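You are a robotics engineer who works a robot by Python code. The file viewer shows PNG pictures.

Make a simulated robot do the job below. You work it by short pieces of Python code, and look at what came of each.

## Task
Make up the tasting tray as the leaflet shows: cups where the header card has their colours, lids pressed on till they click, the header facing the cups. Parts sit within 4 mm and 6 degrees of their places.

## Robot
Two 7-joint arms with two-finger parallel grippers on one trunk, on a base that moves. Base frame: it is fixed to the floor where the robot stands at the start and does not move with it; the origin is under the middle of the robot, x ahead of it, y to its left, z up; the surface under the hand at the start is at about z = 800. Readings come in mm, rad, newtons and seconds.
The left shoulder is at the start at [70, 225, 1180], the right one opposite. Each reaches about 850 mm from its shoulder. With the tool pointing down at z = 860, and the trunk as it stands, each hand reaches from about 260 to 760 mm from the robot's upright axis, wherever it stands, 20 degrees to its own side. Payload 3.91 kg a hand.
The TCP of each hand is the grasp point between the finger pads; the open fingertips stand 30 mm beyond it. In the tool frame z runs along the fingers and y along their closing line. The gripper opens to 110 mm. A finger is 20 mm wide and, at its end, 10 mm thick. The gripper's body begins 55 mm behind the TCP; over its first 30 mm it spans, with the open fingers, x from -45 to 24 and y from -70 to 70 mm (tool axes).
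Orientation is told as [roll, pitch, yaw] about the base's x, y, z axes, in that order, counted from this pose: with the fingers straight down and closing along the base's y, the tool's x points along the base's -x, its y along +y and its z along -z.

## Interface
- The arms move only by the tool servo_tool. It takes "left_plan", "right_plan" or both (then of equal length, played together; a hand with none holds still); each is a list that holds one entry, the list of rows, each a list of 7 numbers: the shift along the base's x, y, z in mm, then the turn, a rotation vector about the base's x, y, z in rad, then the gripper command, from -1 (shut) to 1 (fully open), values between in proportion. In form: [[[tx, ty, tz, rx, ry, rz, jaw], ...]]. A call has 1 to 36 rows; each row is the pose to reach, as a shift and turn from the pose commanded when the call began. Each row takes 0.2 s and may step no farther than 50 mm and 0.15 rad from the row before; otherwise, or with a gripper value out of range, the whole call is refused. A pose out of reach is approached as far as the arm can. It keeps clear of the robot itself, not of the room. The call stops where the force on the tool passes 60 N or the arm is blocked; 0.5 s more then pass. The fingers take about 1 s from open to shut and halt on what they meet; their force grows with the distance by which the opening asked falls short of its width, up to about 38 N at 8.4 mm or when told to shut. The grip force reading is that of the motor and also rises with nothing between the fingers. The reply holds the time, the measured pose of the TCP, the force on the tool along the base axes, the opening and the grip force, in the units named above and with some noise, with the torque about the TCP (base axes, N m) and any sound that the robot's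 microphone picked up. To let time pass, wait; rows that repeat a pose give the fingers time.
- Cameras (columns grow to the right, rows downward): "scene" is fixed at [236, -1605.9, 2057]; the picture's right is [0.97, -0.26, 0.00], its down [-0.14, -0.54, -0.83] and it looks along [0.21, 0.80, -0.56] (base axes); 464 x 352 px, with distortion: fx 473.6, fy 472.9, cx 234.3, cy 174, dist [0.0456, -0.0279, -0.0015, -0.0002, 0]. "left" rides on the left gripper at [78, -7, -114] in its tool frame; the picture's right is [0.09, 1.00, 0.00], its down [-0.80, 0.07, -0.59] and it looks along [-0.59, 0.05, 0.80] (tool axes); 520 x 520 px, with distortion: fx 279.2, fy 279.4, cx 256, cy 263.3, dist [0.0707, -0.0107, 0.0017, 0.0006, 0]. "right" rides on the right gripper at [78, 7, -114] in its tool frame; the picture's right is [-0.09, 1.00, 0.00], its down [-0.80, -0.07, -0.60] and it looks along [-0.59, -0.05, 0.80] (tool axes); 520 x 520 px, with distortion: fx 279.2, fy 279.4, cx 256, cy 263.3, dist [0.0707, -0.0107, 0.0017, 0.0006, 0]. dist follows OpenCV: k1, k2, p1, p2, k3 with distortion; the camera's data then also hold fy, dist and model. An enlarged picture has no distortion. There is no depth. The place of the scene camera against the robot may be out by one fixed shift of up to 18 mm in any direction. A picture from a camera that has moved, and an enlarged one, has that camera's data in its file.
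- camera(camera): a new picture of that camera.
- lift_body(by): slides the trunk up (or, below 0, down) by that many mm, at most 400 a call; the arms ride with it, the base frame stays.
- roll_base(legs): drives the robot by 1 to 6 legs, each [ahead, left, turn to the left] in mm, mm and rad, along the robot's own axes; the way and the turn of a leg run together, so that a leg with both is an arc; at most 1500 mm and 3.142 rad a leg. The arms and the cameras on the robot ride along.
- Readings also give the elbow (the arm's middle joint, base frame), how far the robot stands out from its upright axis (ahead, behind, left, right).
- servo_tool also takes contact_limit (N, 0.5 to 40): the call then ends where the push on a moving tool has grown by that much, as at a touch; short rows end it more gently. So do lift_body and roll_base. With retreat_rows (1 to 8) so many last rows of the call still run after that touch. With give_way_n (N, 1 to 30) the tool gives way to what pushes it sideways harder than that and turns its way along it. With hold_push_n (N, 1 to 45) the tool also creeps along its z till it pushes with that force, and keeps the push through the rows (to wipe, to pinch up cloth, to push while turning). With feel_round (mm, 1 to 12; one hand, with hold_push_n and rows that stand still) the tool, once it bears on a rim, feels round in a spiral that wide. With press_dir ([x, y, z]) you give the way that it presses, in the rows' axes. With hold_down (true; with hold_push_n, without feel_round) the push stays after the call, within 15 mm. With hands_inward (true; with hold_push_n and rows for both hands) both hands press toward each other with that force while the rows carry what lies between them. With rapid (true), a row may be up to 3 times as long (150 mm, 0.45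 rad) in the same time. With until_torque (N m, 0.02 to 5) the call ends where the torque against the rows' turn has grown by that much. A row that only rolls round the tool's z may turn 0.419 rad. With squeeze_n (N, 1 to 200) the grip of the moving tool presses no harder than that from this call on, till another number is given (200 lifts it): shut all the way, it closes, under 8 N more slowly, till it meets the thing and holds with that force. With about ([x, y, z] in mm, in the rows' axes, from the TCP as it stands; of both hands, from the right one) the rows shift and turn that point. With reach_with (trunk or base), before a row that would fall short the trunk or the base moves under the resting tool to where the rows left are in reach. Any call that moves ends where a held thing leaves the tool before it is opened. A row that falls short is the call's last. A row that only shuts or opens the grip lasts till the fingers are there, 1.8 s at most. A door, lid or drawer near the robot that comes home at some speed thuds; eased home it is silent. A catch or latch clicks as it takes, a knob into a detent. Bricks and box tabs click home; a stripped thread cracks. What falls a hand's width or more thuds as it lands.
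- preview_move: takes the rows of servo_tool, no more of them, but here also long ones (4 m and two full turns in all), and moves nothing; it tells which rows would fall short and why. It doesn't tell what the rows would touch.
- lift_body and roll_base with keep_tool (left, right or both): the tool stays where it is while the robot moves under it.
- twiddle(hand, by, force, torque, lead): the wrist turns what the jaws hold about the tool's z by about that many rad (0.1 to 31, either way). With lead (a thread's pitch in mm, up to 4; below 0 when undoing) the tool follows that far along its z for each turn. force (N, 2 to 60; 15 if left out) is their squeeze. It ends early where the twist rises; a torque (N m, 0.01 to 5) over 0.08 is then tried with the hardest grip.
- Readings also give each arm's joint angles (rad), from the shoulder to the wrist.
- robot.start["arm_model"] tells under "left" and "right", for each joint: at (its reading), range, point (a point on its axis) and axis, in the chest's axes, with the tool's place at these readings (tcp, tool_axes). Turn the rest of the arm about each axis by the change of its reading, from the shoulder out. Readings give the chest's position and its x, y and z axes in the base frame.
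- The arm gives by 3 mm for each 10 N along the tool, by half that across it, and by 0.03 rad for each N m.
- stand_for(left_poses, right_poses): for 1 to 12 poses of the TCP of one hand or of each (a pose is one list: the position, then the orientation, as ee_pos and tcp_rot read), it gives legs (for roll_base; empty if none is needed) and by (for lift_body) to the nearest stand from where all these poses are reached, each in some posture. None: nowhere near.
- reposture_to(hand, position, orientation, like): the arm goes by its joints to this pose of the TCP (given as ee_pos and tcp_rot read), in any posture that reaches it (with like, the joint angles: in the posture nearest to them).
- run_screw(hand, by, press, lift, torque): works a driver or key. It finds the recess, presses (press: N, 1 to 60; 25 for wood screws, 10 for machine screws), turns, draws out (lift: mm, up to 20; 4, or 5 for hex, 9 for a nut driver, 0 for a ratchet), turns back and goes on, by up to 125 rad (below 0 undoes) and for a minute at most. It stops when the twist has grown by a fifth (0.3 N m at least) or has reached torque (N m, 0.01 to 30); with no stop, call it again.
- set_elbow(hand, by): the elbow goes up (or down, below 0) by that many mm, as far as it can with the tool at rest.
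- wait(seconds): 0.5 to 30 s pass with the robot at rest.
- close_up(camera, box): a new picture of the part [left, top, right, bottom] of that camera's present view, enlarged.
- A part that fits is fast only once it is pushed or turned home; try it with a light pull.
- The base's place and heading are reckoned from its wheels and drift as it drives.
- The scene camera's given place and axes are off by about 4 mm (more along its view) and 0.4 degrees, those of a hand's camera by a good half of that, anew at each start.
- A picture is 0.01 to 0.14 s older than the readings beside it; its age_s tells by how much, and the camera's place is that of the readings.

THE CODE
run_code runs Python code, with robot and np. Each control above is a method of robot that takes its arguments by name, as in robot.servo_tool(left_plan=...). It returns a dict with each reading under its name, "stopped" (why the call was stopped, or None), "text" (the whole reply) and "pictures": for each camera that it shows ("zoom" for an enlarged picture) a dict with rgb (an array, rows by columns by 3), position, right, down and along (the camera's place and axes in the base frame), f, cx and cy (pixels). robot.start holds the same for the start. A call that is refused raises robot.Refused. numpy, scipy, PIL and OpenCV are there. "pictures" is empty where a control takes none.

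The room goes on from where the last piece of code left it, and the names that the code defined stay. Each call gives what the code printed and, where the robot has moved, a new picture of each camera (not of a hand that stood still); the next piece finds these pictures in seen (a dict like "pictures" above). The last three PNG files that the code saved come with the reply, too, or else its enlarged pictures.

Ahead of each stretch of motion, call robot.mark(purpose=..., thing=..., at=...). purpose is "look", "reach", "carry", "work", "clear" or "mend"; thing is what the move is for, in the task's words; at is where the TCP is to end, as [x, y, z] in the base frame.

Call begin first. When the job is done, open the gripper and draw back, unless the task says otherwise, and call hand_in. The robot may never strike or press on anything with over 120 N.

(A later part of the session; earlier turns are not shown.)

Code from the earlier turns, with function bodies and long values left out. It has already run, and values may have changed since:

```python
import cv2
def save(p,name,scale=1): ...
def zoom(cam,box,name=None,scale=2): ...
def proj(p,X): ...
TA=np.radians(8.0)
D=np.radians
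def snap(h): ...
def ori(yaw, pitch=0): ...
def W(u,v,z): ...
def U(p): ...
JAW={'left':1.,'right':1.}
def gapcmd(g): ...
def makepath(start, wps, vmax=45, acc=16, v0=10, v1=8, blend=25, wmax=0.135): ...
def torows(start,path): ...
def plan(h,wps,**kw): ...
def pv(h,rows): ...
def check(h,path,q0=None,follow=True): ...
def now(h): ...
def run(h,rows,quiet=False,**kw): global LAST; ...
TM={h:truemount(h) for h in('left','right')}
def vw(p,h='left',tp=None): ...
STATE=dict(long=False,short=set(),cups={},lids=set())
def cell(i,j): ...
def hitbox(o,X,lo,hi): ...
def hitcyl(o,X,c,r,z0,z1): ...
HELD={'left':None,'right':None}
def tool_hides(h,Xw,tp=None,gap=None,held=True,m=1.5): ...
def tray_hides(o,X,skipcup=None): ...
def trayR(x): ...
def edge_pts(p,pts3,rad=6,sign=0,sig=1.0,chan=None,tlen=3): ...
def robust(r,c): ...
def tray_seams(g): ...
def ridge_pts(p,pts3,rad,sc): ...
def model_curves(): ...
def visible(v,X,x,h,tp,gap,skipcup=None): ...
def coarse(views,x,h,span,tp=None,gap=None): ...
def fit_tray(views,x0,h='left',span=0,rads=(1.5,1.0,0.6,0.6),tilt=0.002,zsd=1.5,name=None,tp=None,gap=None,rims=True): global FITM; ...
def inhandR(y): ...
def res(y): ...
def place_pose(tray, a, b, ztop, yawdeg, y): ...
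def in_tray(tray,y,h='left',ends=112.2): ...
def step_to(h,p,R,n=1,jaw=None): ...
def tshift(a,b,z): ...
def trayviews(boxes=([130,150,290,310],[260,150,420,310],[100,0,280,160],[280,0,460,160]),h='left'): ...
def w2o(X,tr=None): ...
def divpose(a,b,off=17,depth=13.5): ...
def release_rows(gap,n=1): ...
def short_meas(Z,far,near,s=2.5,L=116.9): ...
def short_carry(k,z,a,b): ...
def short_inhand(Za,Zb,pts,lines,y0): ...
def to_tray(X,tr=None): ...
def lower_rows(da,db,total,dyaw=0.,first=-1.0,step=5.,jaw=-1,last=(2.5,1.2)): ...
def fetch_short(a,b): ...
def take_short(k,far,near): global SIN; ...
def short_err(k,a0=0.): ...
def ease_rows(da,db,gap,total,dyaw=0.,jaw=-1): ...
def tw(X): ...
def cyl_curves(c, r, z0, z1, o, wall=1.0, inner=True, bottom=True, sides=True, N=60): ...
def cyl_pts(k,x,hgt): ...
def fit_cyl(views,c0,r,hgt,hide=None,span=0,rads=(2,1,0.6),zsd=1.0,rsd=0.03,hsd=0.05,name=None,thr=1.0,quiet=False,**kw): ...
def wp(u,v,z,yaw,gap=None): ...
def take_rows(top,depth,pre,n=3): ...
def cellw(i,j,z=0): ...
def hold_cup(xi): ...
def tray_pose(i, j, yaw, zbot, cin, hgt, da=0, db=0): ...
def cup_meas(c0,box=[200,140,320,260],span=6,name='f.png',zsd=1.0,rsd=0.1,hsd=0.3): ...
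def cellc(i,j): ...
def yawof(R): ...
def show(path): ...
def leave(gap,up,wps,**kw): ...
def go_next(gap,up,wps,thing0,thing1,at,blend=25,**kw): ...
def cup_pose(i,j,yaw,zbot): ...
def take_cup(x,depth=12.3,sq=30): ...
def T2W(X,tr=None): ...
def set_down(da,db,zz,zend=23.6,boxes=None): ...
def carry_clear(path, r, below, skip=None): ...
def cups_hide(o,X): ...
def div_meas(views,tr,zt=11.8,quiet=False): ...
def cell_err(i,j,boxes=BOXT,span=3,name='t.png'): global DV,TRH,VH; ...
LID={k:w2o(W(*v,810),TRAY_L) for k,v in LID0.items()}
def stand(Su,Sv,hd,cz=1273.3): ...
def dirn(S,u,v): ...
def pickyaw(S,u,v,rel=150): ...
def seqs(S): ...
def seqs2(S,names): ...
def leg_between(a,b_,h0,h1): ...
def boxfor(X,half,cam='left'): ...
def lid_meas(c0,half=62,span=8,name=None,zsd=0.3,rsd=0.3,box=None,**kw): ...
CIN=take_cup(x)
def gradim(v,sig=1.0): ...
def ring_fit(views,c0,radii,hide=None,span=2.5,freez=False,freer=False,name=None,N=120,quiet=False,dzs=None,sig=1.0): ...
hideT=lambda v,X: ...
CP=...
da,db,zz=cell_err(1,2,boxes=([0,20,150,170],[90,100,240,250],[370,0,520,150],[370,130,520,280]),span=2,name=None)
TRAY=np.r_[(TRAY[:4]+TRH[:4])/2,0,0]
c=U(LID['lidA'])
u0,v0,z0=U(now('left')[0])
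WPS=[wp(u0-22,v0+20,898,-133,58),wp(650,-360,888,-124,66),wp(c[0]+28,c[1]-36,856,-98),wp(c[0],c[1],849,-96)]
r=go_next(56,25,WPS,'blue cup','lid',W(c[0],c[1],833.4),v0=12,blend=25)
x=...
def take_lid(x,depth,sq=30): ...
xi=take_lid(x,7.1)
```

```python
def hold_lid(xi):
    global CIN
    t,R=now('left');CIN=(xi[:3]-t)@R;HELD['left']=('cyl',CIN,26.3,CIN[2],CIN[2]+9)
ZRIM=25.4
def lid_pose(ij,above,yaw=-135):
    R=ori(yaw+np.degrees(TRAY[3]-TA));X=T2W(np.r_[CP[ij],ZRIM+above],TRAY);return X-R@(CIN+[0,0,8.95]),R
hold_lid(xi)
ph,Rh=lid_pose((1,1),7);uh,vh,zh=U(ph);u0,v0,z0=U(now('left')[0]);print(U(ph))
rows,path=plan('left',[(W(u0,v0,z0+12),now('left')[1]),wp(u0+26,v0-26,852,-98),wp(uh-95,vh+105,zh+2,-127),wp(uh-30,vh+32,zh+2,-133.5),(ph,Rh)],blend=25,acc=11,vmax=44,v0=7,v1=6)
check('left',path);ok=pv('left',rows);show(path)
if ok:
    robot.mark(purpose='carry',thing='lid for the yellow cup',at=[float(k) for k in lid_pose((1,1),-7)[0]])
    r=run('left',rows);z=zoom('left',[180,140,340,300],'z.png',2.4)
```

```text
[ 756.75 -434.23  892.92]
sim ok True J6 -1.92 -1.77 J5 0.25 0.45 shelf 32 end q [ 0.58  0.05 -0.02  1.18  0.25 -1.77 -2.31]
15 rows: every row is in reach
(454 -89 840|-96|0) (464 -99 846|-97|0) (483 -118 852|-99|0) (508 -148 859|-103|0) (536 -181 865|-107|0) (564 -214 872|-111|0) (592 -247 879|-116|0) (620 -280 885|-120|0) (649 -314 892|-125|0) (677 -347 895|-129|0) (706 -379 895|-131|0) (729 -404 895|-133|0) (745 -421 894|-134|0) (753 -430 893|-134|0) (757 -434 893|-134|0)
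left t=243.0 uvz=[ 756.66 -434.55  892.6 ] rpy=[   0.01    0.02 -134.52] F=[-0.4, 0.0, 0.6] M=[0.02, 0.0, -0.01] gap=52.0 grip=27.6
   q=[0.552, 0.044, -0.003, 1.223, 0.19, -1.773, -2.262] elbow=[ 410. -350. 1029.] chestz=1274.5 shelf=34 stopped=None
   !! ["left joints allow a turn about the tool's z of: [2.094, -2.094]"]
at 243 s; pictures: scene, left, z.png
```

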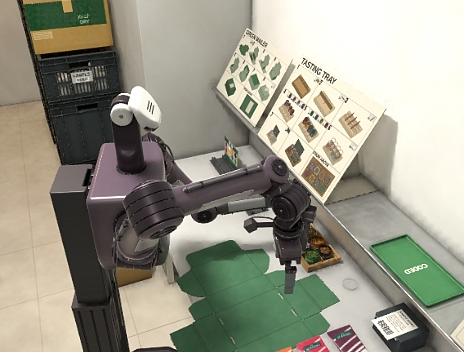

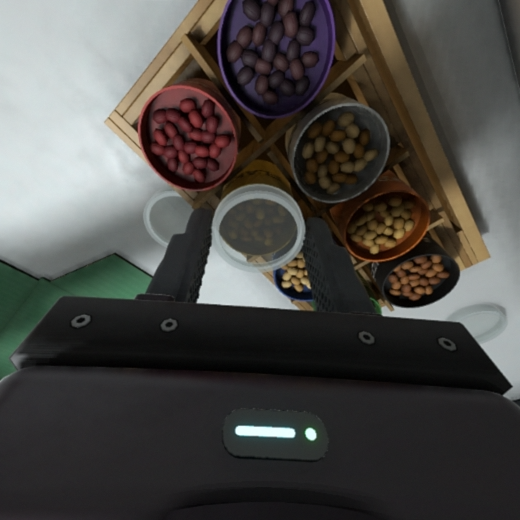

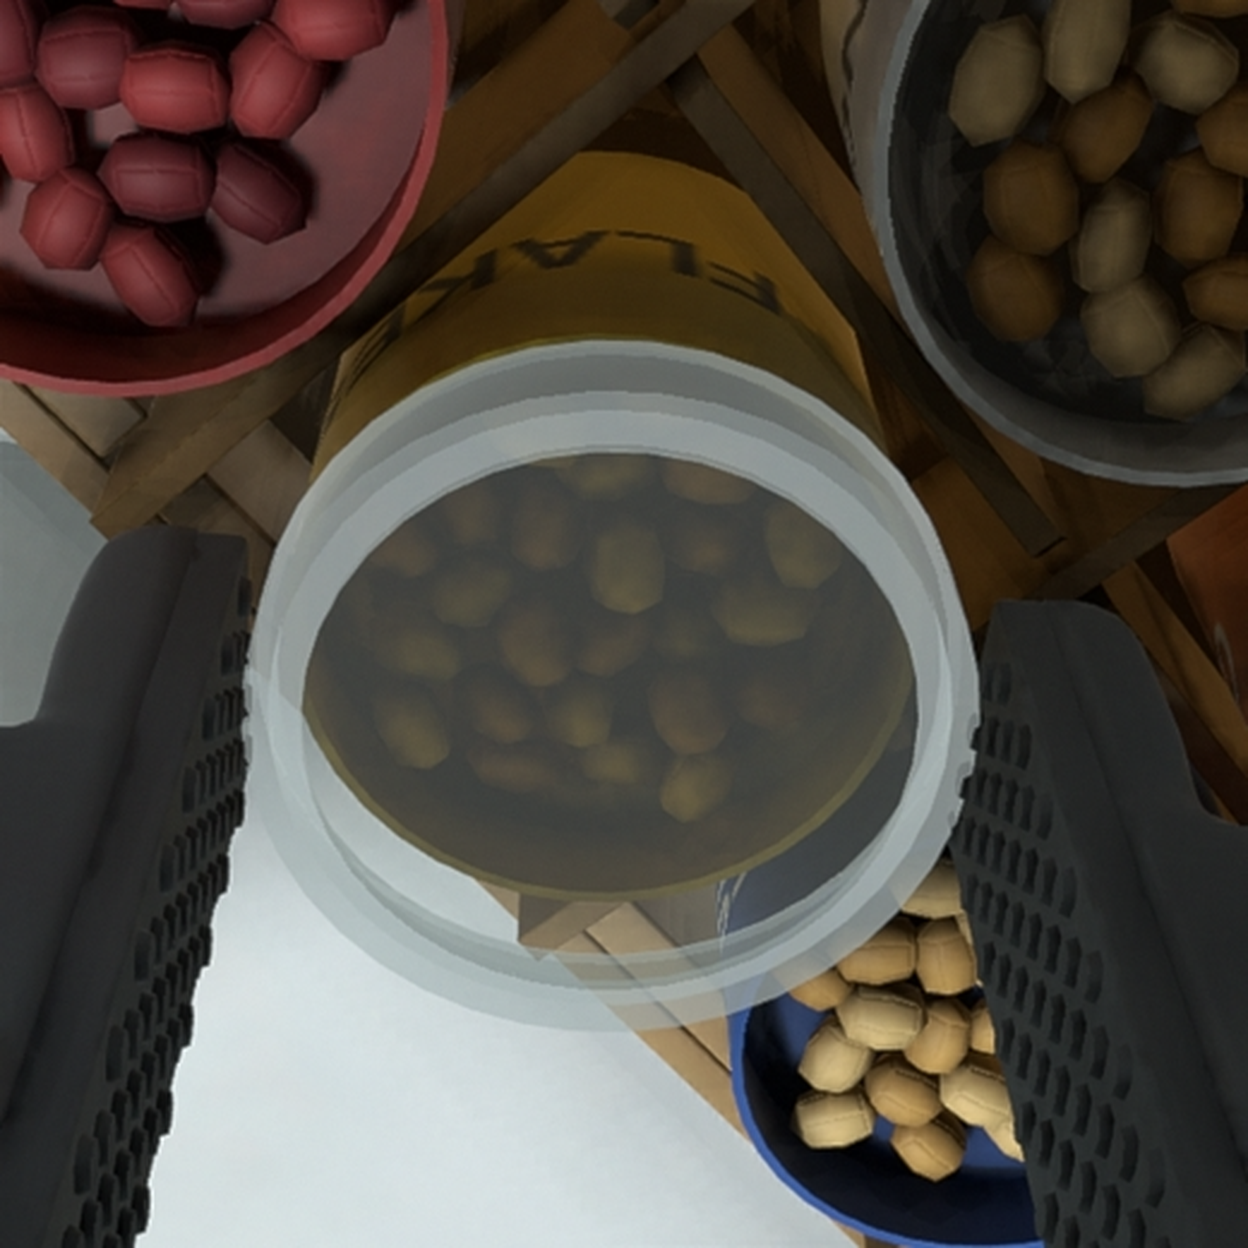

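```python
def lid_band(v,X):
    # true where the line of sight passes the held lid's ring or skirt (its clear window is left open)
    t,R=now('left');Xt=(X-t)@R;o=TM['left'][0];d=Xt-o;rs=[]
    for z_ in (CIN[2],CIN[2]+9):
        p_=o+d*((z_-o[2])/d[:,2])[:,None];rs.append(np.linalg.norm(p_[:,:2]-CIN[:2],axis=1))
    return ~(((rs[0]<21.2)&(rs[1]<23.6))|((rs[0]>26.9)&(rs[1]>26.9)))
hideL=lambda v,X:tool_hides('left',X,held=False)|lid_band(v,X)
def auto_boxes(tr):
    v=vw(snap('left'));out=[]
    for X in ([-58,112,0],[-58,40,0],[-58,-40,0],[-58,-112,0],[66,112,0],[66,40,0],[66,-40,0],[66,-112,0],[0,112,0],[0,-112,0]):
        Xw=T2W(X,tr)
        if (Xw-v['position'])@v['along']<40: continue
        q=proj(v,Xw[None])[0]
        if -40<q[0]<560 and -40<q[1]<330:
            b=[int(np.clip(q[0]-75,0,370)),int(np.clip(q[1]-75,0,190))]
            if all(max(abs(b[0]-o[0]),abs(b[1]-o[1]))>55 for o in out): out.append(b+[b[0]+150,b[1]+150])
    return out
def lid_err(ij,nb=(),span=3):
    global TRH,VH
    VH=trayviews(auto_boxes(TRAY));TRH=fit_tray(VH,TRAY,span=span,tilt=0.004,zsd=3)
    t,R=now('left');v=vw(zoom('left',[190,160,330,300]))
    xi=lid_meas(t+R@CIN,box=[190,160,330,300],span=0.5,name='f.png',zsd=0.1,rsd=0.2)
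    c=ring_fit([v],T2W(np.r_[CP[ij],ZRIM]),(24.2,23.2),hideL,span=1.75,name='a.png',quiet=False);ct=to_tray(c,TRH);print('target rim',ct[:2],'was',CP[ij])
    for k in nb:
        c0=T2W(np.r_[CP[k],ZRIM]);vv=vw(zoom('left',boxfor(c0,66)))
        cn=to_tray(ring_fit([vv],c0,(24.2,23.2),lambda v,X:tool_hides('left',X),span=2,quiet=True),TRH);print('  nb',k,cn[:2],'was',CP[k])
    l=to_tray(t+R@CIN,TRH);print('lid top in tray',l,'skirt above rim %.1f'%(l[2]-8.95-ZRIM),'err direct',ct[:2]-l[:2],'err by map',CP[ij]-l[:2],'tcp',to_tray(t,TRH)[:2])
    return ct,l
ct,l=lid_err((1,1),nb=((1,0),(0,1),(0,2)))
```

```text
coarse [0. 0. 0.] 1593.0 806.0
tray [ 785.01 -460.    829.25] yaw 0.61 tilt [-0.04  0.19] n 395 inl 0.94 med 0.08 sd [0.05 0.05 0.09] 0.03
cyl [ 756.   -434.99  869.44] r 26.22 h 9.00 n 64 inl 1.00 med 0.03
   in tool [-0.79 -0.17 23.16]
ring [ 755.67 -434.56  854.75] dr 0.00 n 104 q 1.73
target rim [-29.15  25.74] was [-28.9   25.75]
  nb (1, 0) [-27.36  81.63] was [-27.4  81. ]
  nb (0, 1) [27.22 27.22] was [27.15 27.1 ]
  nb (0, 2) [ 27.54 -27.08] was [ 27.5 -27. ]
lid top in tray [-28.86  25.34  40.09] skirt above rim 5.7 err direct [-0.3  0.4] err by map [-0.04  0.41] tcp [-28.29  25.74]
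at 243 s; pictures: f.png, a.png
```

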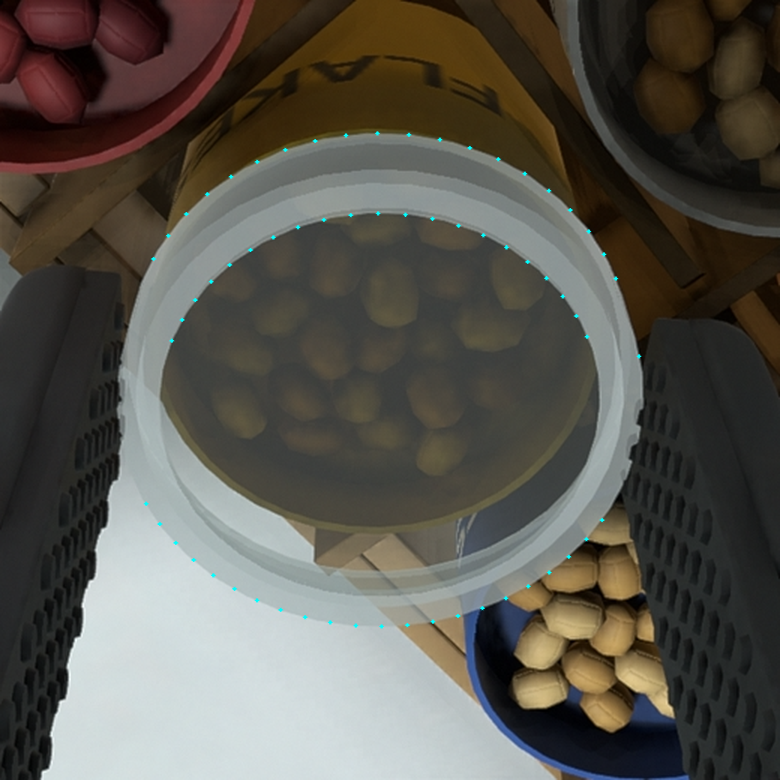

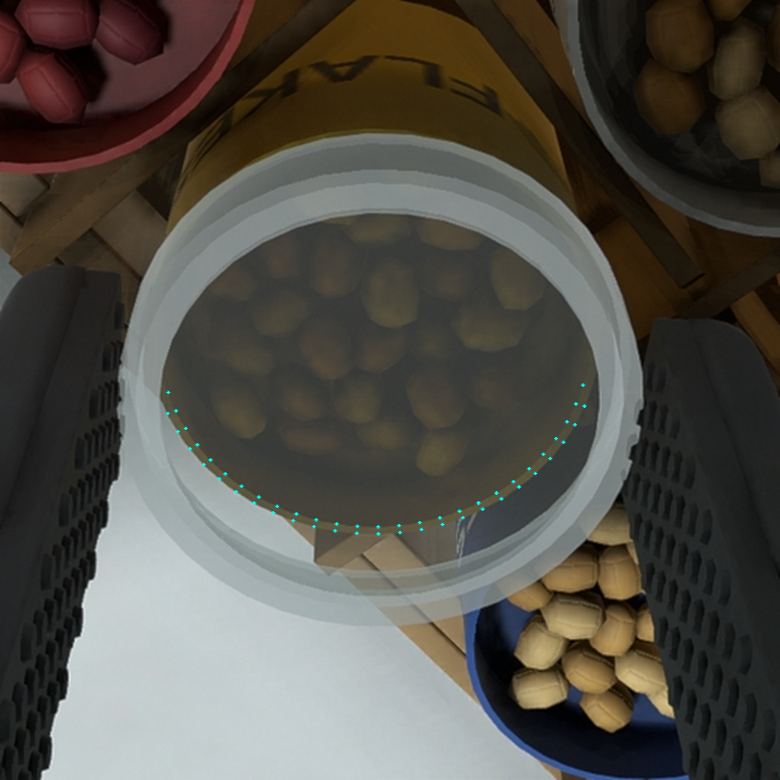

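```python
def extra(r): return [l for l in r['text'].split('\n') if not any(l.startswith(k) for k in('time','left_','right_','trunk travel','robot x','stands out','chest ','stops so far','left joints'))]
def press(da,db,ltop,limit=18,over=6.6):
    tot=ltop-26.7;zs=[-1.5]+list(np.linspace(-1.5,-(tot-3),4)[1:])+list(-(tot-3)-np.arange(1,20)*1.6);zs=[z_ for z_ in zs if z_>-(tot+over)-0.1]
    rows=[tshift(da,db,z_)+[0,0,0,-1] for z_ in zs];rows.append(rows[-1])
    r=run('left',rows,contact_limit=limit,quiet=True)
    print(len(rows),'rows; F',r['left_force'],'M',r['left_moment'],'gap',r['left_finger_gap'],U(now('left')[0]),extra(r));return r
robot.mark(purpose='work',thing='lid for the yellow cup',at=[float(k) for k in lid_pose((1,1),-7.6)[0]])
r=press(-0.15,0.35,l[2])
z=zoom('left',[180,140,340,300],'z.png',2.4)
t,R=now('left');TRH=fit_tray(trayviews(auto_boxes(TRAY)),TRAY,span=2,tilt=0.004,zsd=3);print('lid top by grip',to_tray(t+R@CIN,TRH))
xi=lid_meas(t+R@CIN,box=[190,160,330,300],span=1,name='f.png',zsd=3,rsd=0.01);print('lid top seen',to_tray(xi[:3],TRH))
```

```text
11 rows; F [-3.4, 2.3, 16.4] M [0.08, 0.19, 0.01] gap 52.0 [ 756.5  -434.21  874.01] ['heard: snap']
coarse [-2.  -1.5  0. ] 1116.0 609.0
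tray [ 784.56 -460.53  821.93] yaw 0.56 tilt [0.05 0.15] n 304 inl 0.90 med 0.06 sd [0.06 0.06 0.17] 0.03
lid top by grip [-28.49  26.23  28.81]
cyl [ 755.9  -434.58  850.97] r 26.20 h 9.00 n 64 inl 1.00 med 0.03
   in tool [-0.71 -0.18 23.04]
lid top seen [-28.48  26.26  28.94]
at 245 s; pictures: scene, left, z.png, f.png
```

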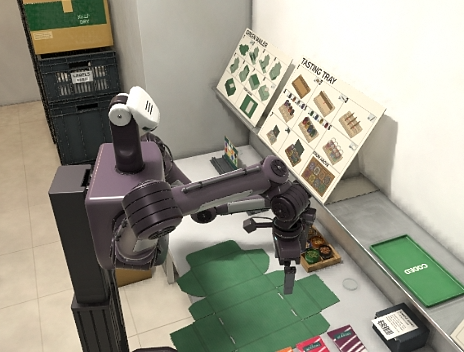

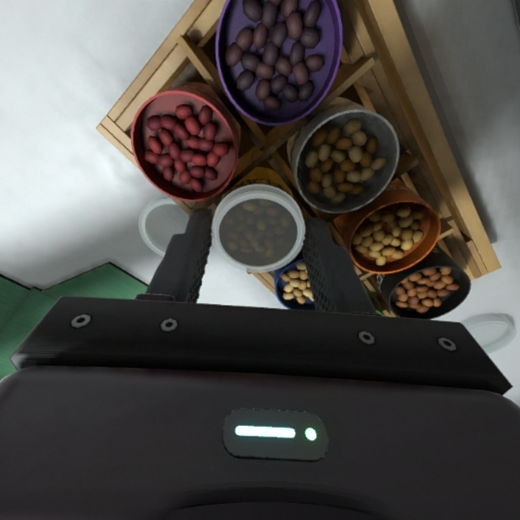

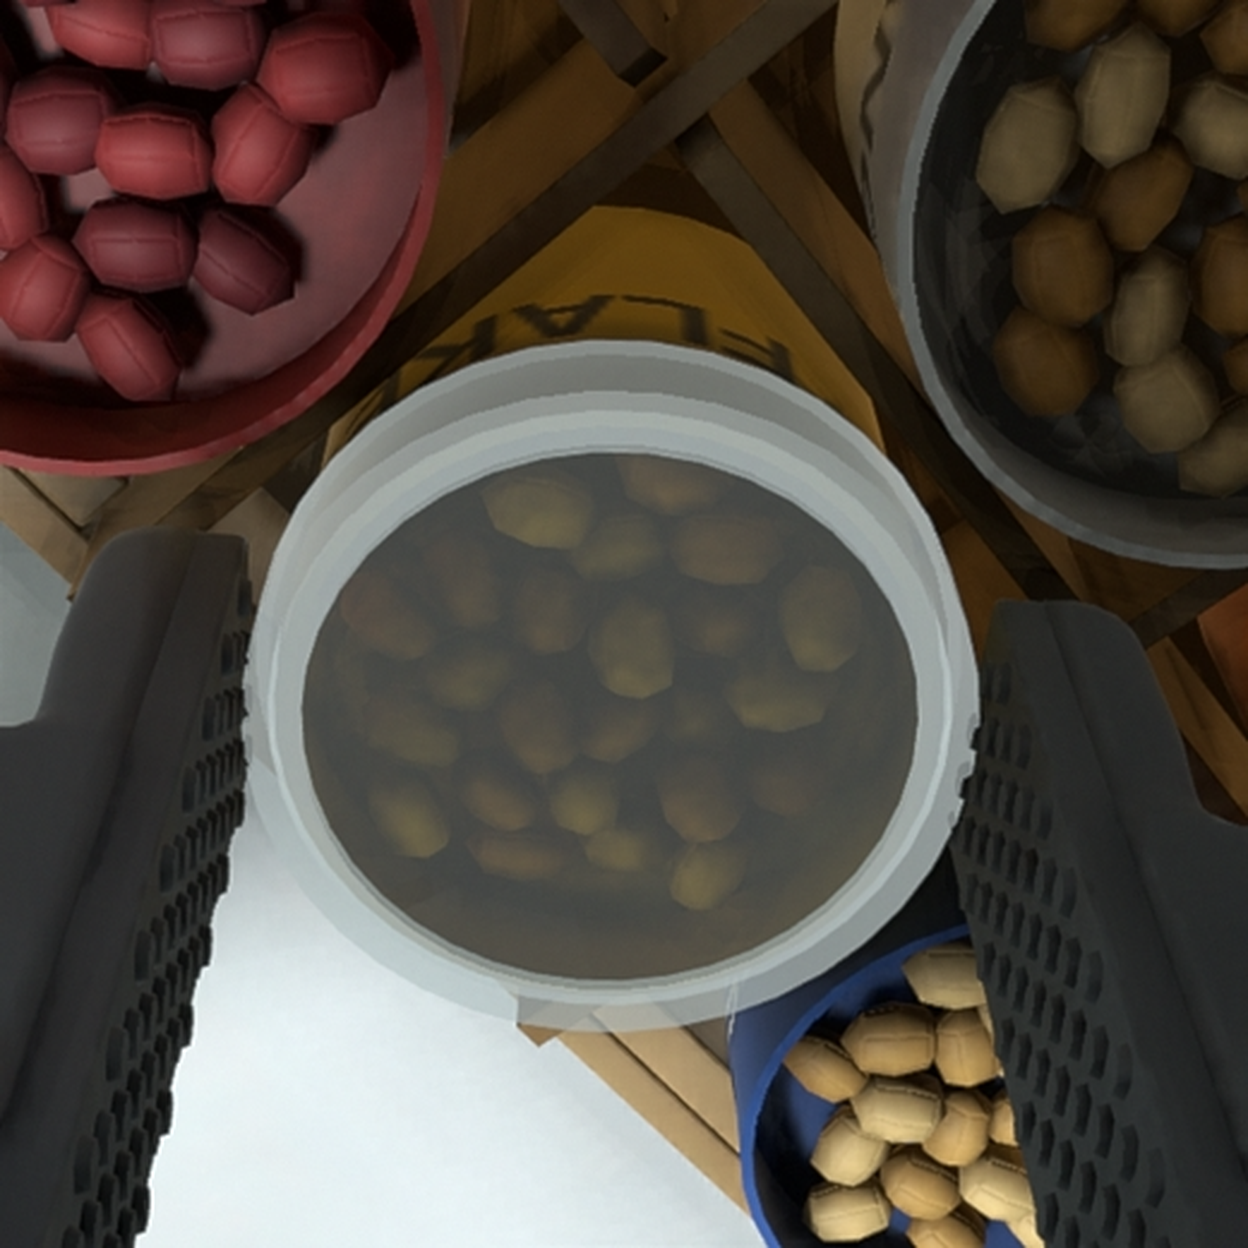

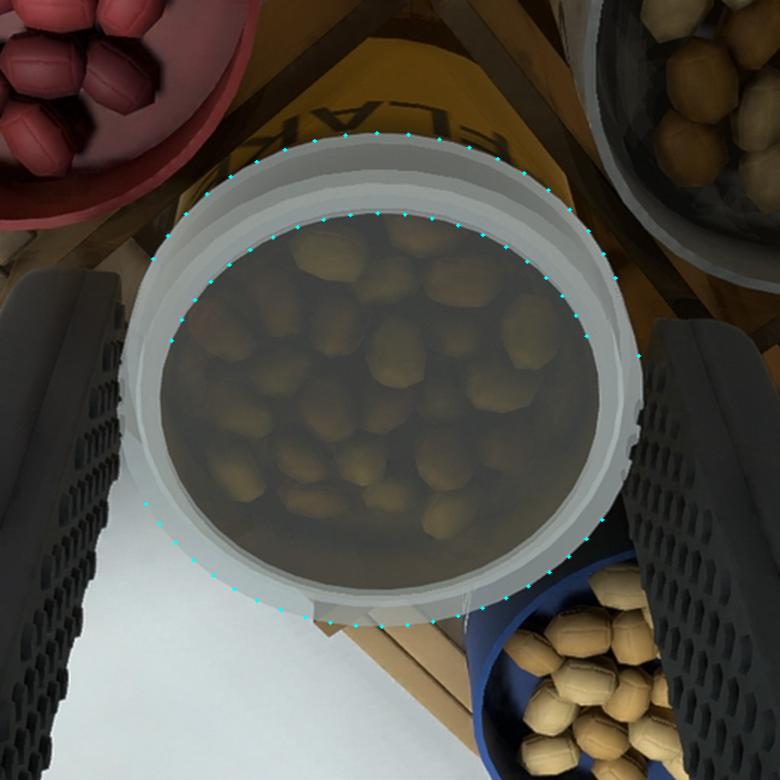

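```python
def cupshift(z0,z1):
    # how far the cup's contents moved in the hand camera between two pictures of the same box (mm at the cup)
    g=[cv2.GaussianBlur(z_['rgb'].astype(np.float32).mean(2),(0,0),1.5) for z_ in (z0,z1)];g=[a-cv2.GaussianBlur(a,(0,0),9) for a in g]
    m=cv2.matchTemplate(g[1][185:375,145:365],g[0][225:335,175:335],cv2.TM_CCOEFF_NORMED);_,mx,_,loc=cv2.minMaxLoc(m)
    return (np.array(loc)-[30,40])*170/z0['f'],round(mx,2)
def pull(r,lift=4.0):
    z0=zoom('left',[190,160,330,300]);t,R=now('left');tr0=TRH
    un=max(r['left_force'][2],0)*0.42
    r=run('left',[[0,0,k*(un+lift),0,0,0,-1] for k in(0.5,0.85,1.0)],quiet=True)
    z1=zoom('left',[190,160,330,300]);t,R=now('left');tr=fit_tray(trayviews(auto_boxes(TRAY)),TRAY,span=2,tilt=0.004,zsd=3)
    l=to_tray(t+R@CIN,tr);print('F',r['left_force'],'gap',r['left_finger_gap'],'lid top',l,'contents shift vs lid',cupshift(z0,z1),extra(r))
    save(np.concatenate([z0['rgb'],z1['rgb']],1),'p.png');return l
l=pull(r)
```

```text
coarse [-0.5 -0.5  0. ] 1358.0 781.0
tray [ 784.64 -460.54  829.7 ] yaw 0.58 tilt [-0.01  0.15] n 350 inl 0.94 med 0.07 sd [0.05 0.05 0.09] 0.03
F [-0.9, -1.3, -0.2] gap 52.0 lid top [-28.61  26.1   32.02] contents shift vs lid (array([ 0.  , -0.16]), 0.98) []
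at 246 s; pictures: scene, left, p.png
```

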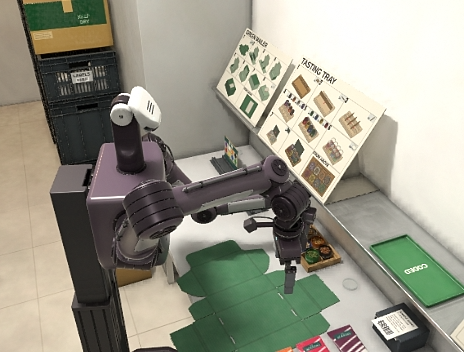

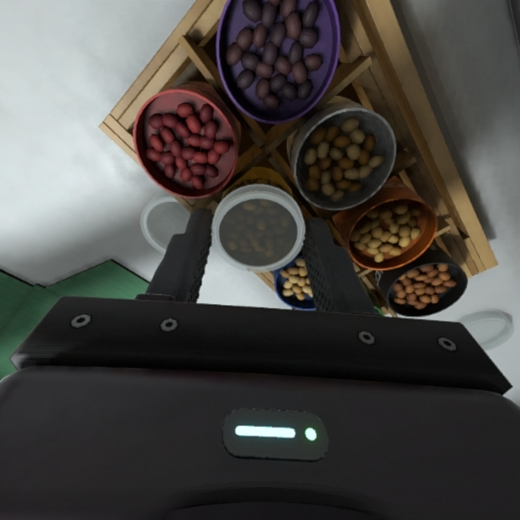

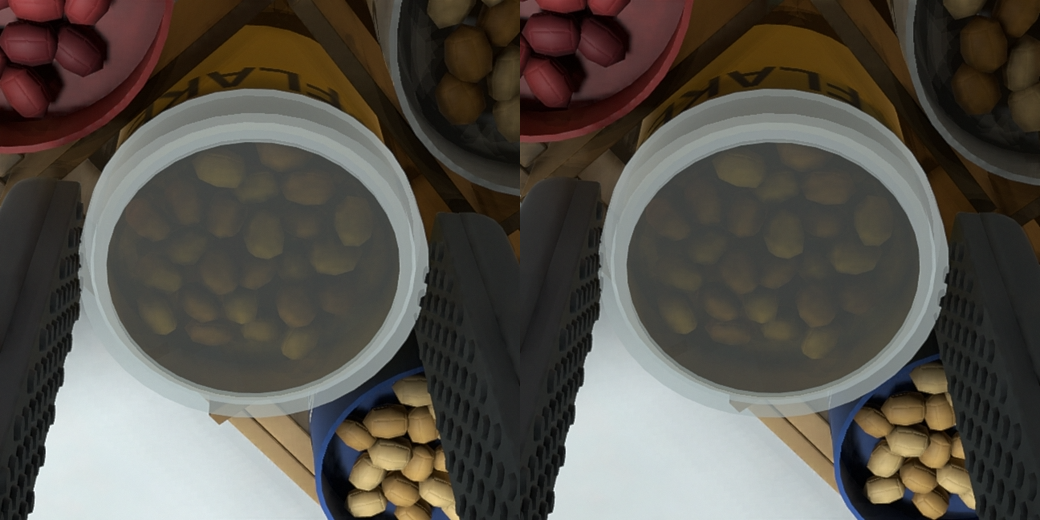

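```python
def lid_next(l,ij,wps,thing0,thing1,at,blend=25,up=20,gap=59,**kw):
    # set the lidded cup back on the floor while the fingers start to open, then leave
    dz=l[2]-28.7;t,R=now('left');js=JAW['left']
    st=(t-[0,0,dz],R,gapcmd(gap));ww=[];last=st
    for w in [(st[0]+[0,0,up],R,gapcmd(gap))]+wps:
        w=tuple(w)+(None,)*(3-len(w));last=tuple(b_ if a_ is None else a_ for a_,b_ in zip(w,last));ww.append(last)
    path=makepath(st,ww,blend=blend,v0=11,**kw);check('left',path)
    if not pv('left',torows((t,R),path)): show(path);return None
    robot.mark(purpose='clear',thing=thing0,at=[float(k) for k in st[0]+[0,0,up]])
    r=run('left',[[0,0,-dz*0.7,0,0,0,-1],[0,0,-dz,0,0,0,-1],[0,0,-dz,0,0,0,gapcmd(gap)]],quiet=True);HELD['left']=None;print('released',r['left_finger_gap'],r['left_force'],extra(r))
    STATE['lids'].add(ij);CP[ij]=l[:2].copy()
    robot.mark(purpose='reach',thing=thing1,at=[float(k) for k in at])
    return run('left',torows(now('left'),path))
for k in LID: LID[k][2]=809.7
TRAY=np.r_[785.0*0+W(784.8,-460.4,828.8),TA+D(0.57),0,0]
c=U(LID['lid2']);u0,v0,z0=U(now('left')[0])
WPS=[wp(u0-24,v0+20,902,-132,62),wp(640,-320,888,-120,66),wp(480,-170,868,-92),wp(c[0]+32,c[1]-22,853,-74),wp(c[0],c[1],848,-71)]
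r=lid_next(l,(1,1),WPS,'lid for the yellow cup','lid',W(c[0],c[1],832))
if r: x=lid_meas(LID['lid2'],box=[195,140,325,270],span=5,name='f.png',zsd=3,rsd=0.01)
zoom('scene',[280,215,330,253],'s.png',2)
```

```text
sim ok True J6 -1.91 -1.77 J5 0.18 0.61 shelf 27 end q [-0.28 -0.3   1.11  2.14  0.61 -1.79 -2.67]
16 rows: every row is in reach
released 58.7 [0.0, -1.5, 0.3] []
left t=251.1 uvz=[351.1  -77.23 848.13] rpy=[  0.03  -0.03 -71.05] F=[0.0, 0.2, 0.4] M=[0.01, -0.03, 0.0] gap=65.7 grip=0.1
   q=[-0.393, -0.194, 0.963, 2.107, 0.977, -1.838, -2.868] elbow=[ 127. -320.  995.] chestz=1274.8 shelf=329 stopped=None
   !! ["left joints allow a turn about the tool's z of: [0.0, -1.745]"]
cyl [350.97 -76.45 810.07] r 26.20 h 8.99 n 75 inl 0.96 med 0.02
   in tool [ 0.8   0.11 38.06]
at 251 s; pictures: scene, left, f.png, s.png
```

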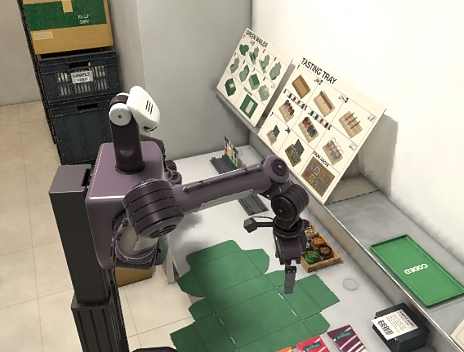

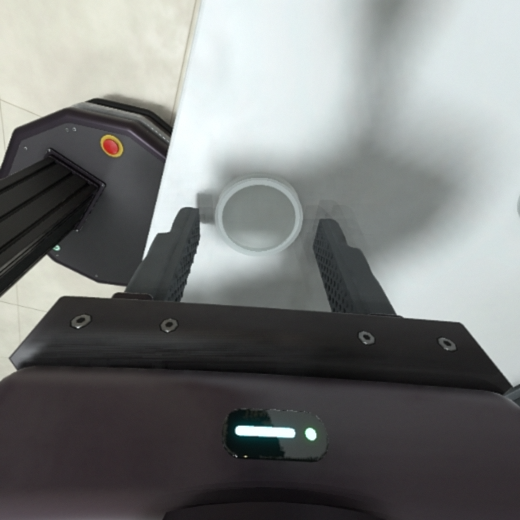

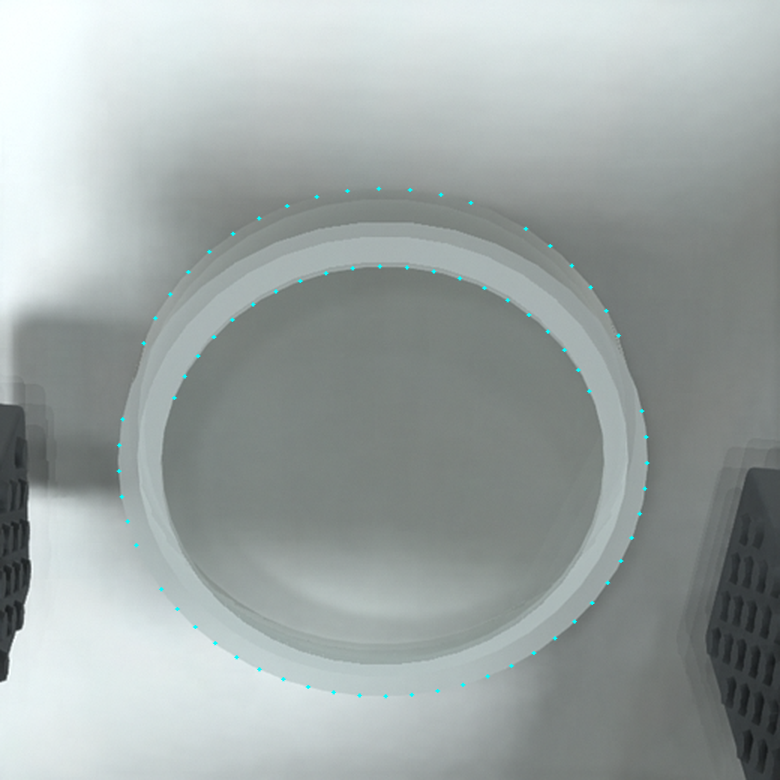

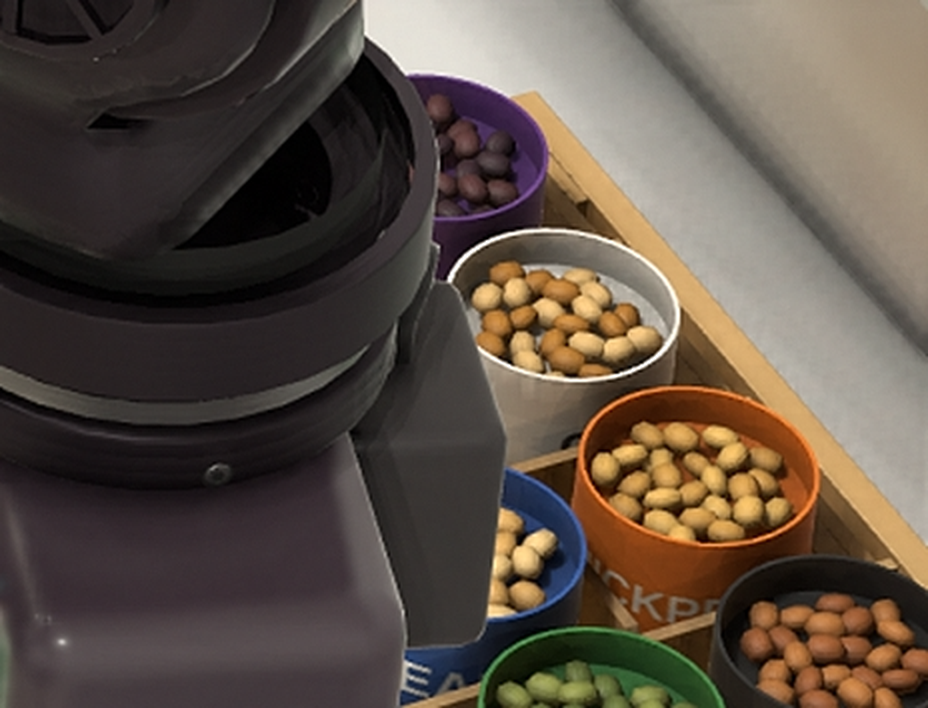

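```python
def take_lid(x,depth,xoff=0.,sq=30):
    t,R=now('left');rows=take_rows(x[:3]-R@np.array([xoff,0,0]),depth,60,n=4)
    r=run('left',rows[:-1],contact_limit=4,quiet=True);print('down',r['left_force'],r['stopped'],U(now('left')[0]))
    r=run('left',[[0,0,0,0,0,0,-1]],squeeze_n=sq,quiet=True);print('gap',r['left_finger_gap'],'grip',r['left_grip_force'],'F',r['left_force'],r['stopped'])
    t,R=now('left')
    xi=lid_meas(t+R@np.array([xoff,0,30-depth]),box=[190,160,330,300],span=2.5,name='f.png',zsd=3,rsd=0.01);hold_lid(xi);return xi
def finger_clear(ij,p,R,tr=None,gap=52.4):
    tr=TRAY if tr is None else tr;out={}
    for k,c in CP.items():
        if k==ij: continue
        X=(T2W(np.r_[c,25],tr)-p)@R;dx=max(abs(X[0])-10,0);dy=max(gap/2-abs(X[1]),abs(X[1])-gap/2-10,0)
        d=np.hypot(dx,dy)-(26.25 if k in STATE['lids'] else 24.2)
        if d<8: out[STATE['cups'][k]]=round(float(d),1)
    return out
xi=take_lid(x,7.3,xoff=0.7)
ph,Rh=lid_pose((1,2),7.5);uh,vh,zh=U(ph);u0,v0,z0=U(now('left')[0]);print(U(ph),finger_clear((1,2),ph,Rh))
rows,path=plan('left',[(W(u0,v0,z0+12),now('left')[1]),wp(u0+34,v0-12,850,-73),wp(490,-165,868,-92),wp(uh-100,vh+85,zh+3,-127),wp(uh-32,vh+22,zh+3,-133.5),(ph,Rh)],blend=25,acc=11,vmax=44,v0=7,v1=6)
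check('left',path);ok=pv('left',rows);show(path)
```

```text
down [0.0, 0.6, 0.0] None [351.02 -77.3  832.67]
gap 51.2 grip 27.7 F [-0.3, -0.5, 0.3] None
cyl [350.94 -77.03 811.22] r 26.20 h 8.95 n 62 inl 1.00 med 0.02
   in tool [ 0.24 -0.17 21.84]
[ 757.73 -488.46  892.49] {'yellow': 1.1, 'orange': 5.2, 'green': 4.5}
sim ok True J6 -1.96 -1.73 J5 0.47 1.01 shelf 30 end q [ 0.66 -0.02 -0.14  1.06  0.47 -1.73 -2.39]
18 rows: every row is in reach
(351 -77 840|-71|0) (365 -82 845|-72|0) (389 -93 851|-74|0) (422 -115 856|-80|0) (457 -141 862|-86|0) (490 -168 868|-92|0) (517 -203 872|-98|0) (542 -238 876|-103|0) (567 -274 881|-108|0) (592 -310 885|-113|0) (617 -346 889|-119|0) (642 -381 893|-124|0) (670 -415 895|-128|0) (702 -445 895|-131|0) (727 -466 895|-133|0) (744 -479 894|-134|0) (753 -485 893|-134|0) (758 -488 892|-134|0)
at 254 s; pictures: scene, left, f.png
```

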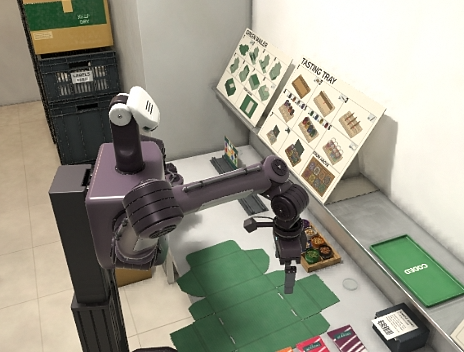

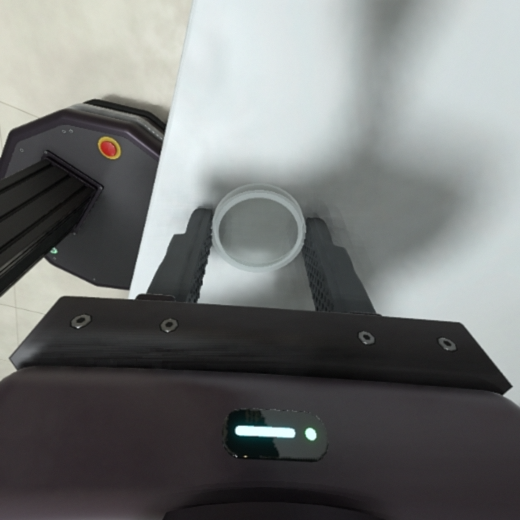

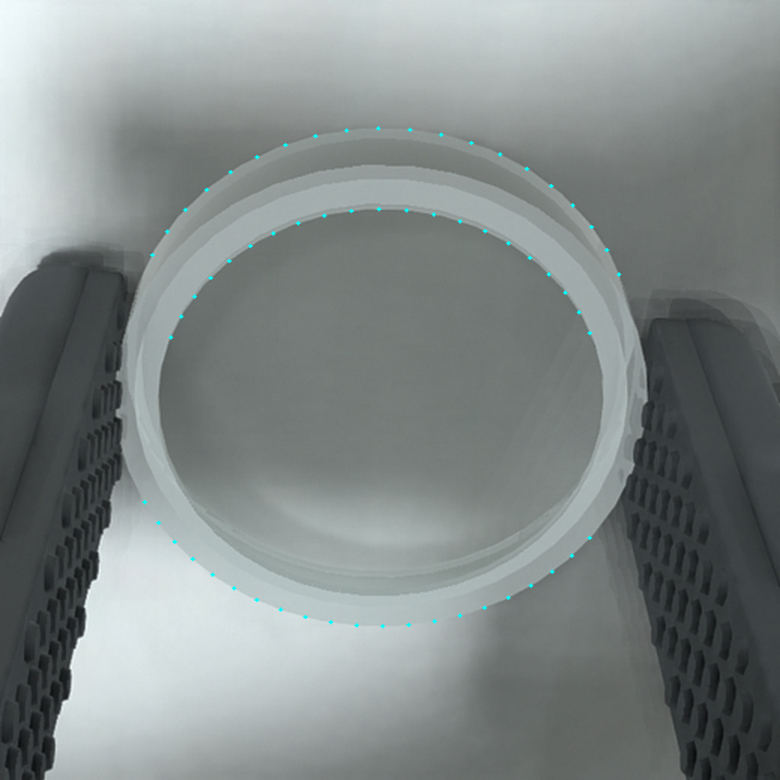

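```python
def best_yaw(ij,lo=-141,hi=-126,cap=6):
    best=None
    for y in np.arange(lo,hi+.1,0.5):
        f=finger_clear(ij,*lid_pose(ij,0,y));s=min(list(f.values())+[cap])-0.001*abs(y-hi)
        if best is None or s>best[0]: best=(s,y,f)
    print('yaw',best[1],best[2]);return best[1]
yw=best_yaw((1,2));ph,Rh=lid_pose((1,2),7.5,yw);uh,vh,zh=U(ph)
rows,path=plan('left',[(W(u0,v0,z0+12),now('left')[1]),wp(u0+34,v0-12,850,-73),wp(490,-165,868,-92),wp(uh-100,vh+85,zh+4,-124),wp(uh-32,vh+22,zh+4,yw+1.5),(ph,Rh)],blend=25,acc=11,vmax=44,v0=7,v1=6)
if pv('left',rows):
    robot.mark(purpose='carry',thing='lid for the blue cup',at=[float(k) for k in lid_pose((1,2),-5.5,yw)[0]])
    r=run('left',rows)
    if not r['stopped']: ct,l=lid_err((1,2),nb=((0,2),(0,1),(0,3)))
```

```text
yaw -131.5 {'yellow': 3.3, 'orange': 3.1, 'green': 6.7}
18 rows: every row is in reach
left t=258.7 uvz=[ 757.84 -488.43  891.21] rpy=[  -0.01   -0.01 -130.95] F=[0.7, -1.1, 0.4] M=[-0.01, 0.01, 0.0] gap=51.2 grip=27.1
   q=[0.623, -0.01, -0.105, 1.115, 0.305, -1.74, -2.201] elbow=[ 421. -374. 1041.] chestz=1275.0 shelf=33 stopped=None
   !! ["left joints allow a turn about the tool's z of: [2.269, -6.283]"]
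coarse [-1. -1.  0.] 756.0 382.0
tray [ 783.72 -461.52  828.67] yaw 0.47 tilt [-0.09  0.13] n 194 inl 0.92 med 0.08 sd [0.11 0.25 0.15] 0.05
cyl [ 757.85 -488.18  869.37] r 26.20 h 9.03 n 62 inl 1.00 med 0.02
   in tool [ 0.21 -0.16 21.83]
ring [ 756.42 -489.8   854.17] dr 0.00 n 107 q 1.70
target rim [-27.59 -28.09] was [-27.3 -27.5]
  nb (0, 2) [ 27.59 -26.94] was [ 27.5 -27. ]
  nb (0, 1) [27.22 27.22] was [27.15 27.1 ]
  nb (0, 3) [ 26.74 -81.49] was [ 26.65 -81.6 ]
lid top in tray [-26.17 -26.46  40.6 ] skirt above rim 6.3 err direct [-1.42 -1.63] err by map [-1.13 -1.04] tcp [-26.24 -26.77]
at 259 s; pictures: scene, left, f.png, a.png
```

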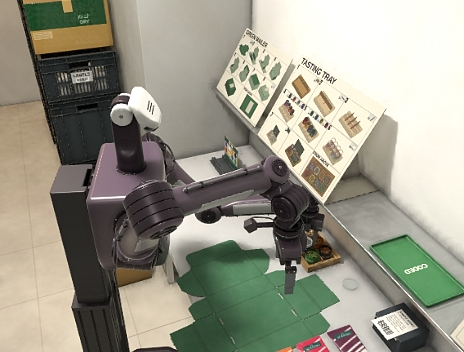

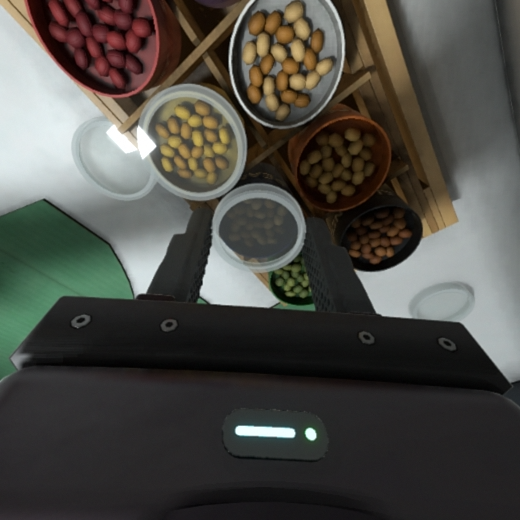

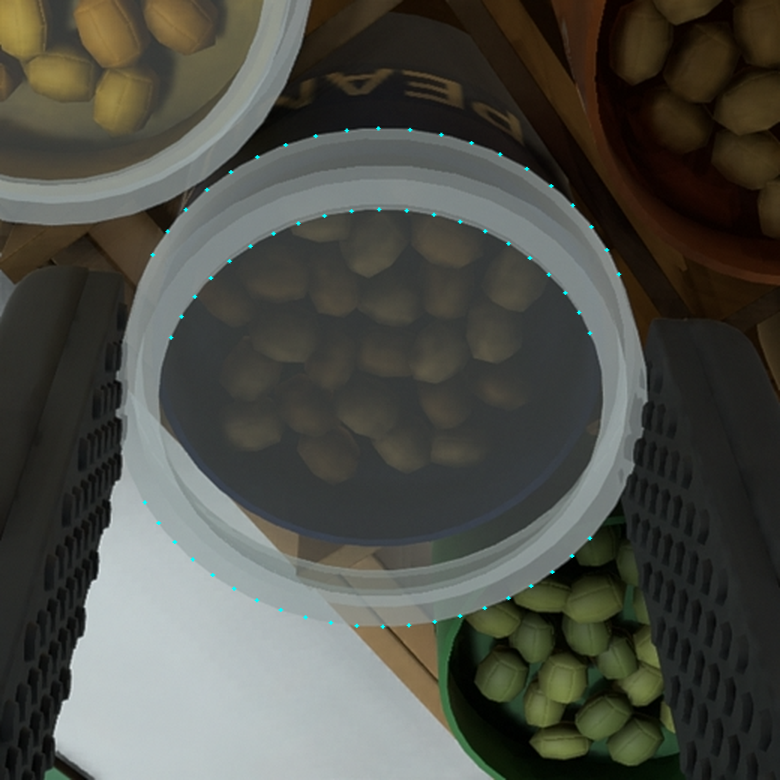

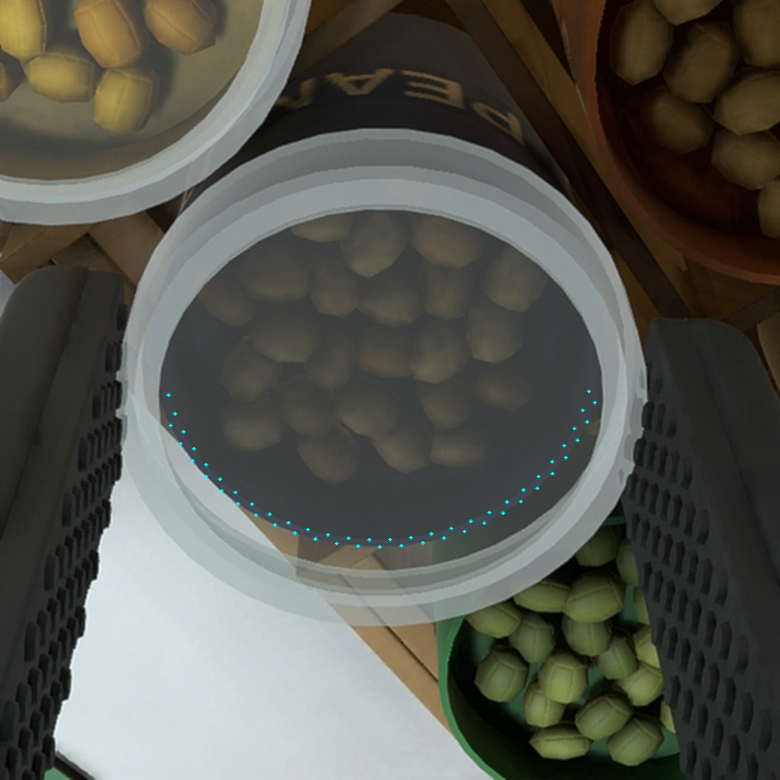

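```python
def press(da,db,ltop,limit=22,over=7.4):
    tot=ltop-28.9;zs=[-1.2]+list(np.linspace(-1.2,-(tot-2.5),3)[1:])+list(np.linspace(-(tot-2.5),-(tot+over),6)[1:])
    rows=[tshift(da,db,z_)+[0,0,0,-1] for z_ in zs];rows.append(rows[-1])
    r=run('left',rows,contact_limit=limit,quiet=True)
    t,R=now('left');tr=fit_tray(trayviews(auto_boxes(TRAY)),np.r_[TRAY[:2],TRAY[2]-max(r['left_force'][2],0)*0.44,TRAY[3]],span=2,tilt=0.004,zsd=3)
    print(len(rows),'rows; F',r['left_force'],'M',r['left_moment'],'gap',r['left_finger_gap'],extra(r),'lid top',to_tray(t+R@CIN,tr));return r
def snapped(r): return 'snap' in r['text']
robot.mark(purpose='work',thing='lid for the blue cup',at=[float(k) for k in lid_pose((1,2),-5.5,yw)[0]])
r=press(-1.28,-1.4,l[2])
if snapped(r): l=pull(r)
else: zoom('left',[180,140,340,300],'z.png',2.4)
```

```text
coarse [-0.5 -1.   0. ] 695.0 316.0
tray [ 784.31 -461.27  822.78] yaw 0.42 tilt [-0.05  0.13] n 179 inl 0.89 med 0.09 sd [0.13 0.28 0.15] 0.05
9 rows; F [-0.3, 2.0, 13.1] M [-0.01, 0.1, 0.02] gap 51.2 ['heard: snap'] lid top [-27.73 -27.91  28.63]
coarse [ 0. -1.  0.] 670.0 354.0
tray [ 784.57 -461.34  829.84] yaw 0.49 tilt [-0.06  0.09] n 169 inl 0.89 med 0.08 sd [0.13 0.3  0.16] 0.06
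F [-0.3, 0.8, -0.4] gap 51.2 lid top [-28.12 -27.8   31.34] contents shift vs lid (array([0., 0.]), 0.99) []
at 262 s; pictures: scene, left, p.png
```

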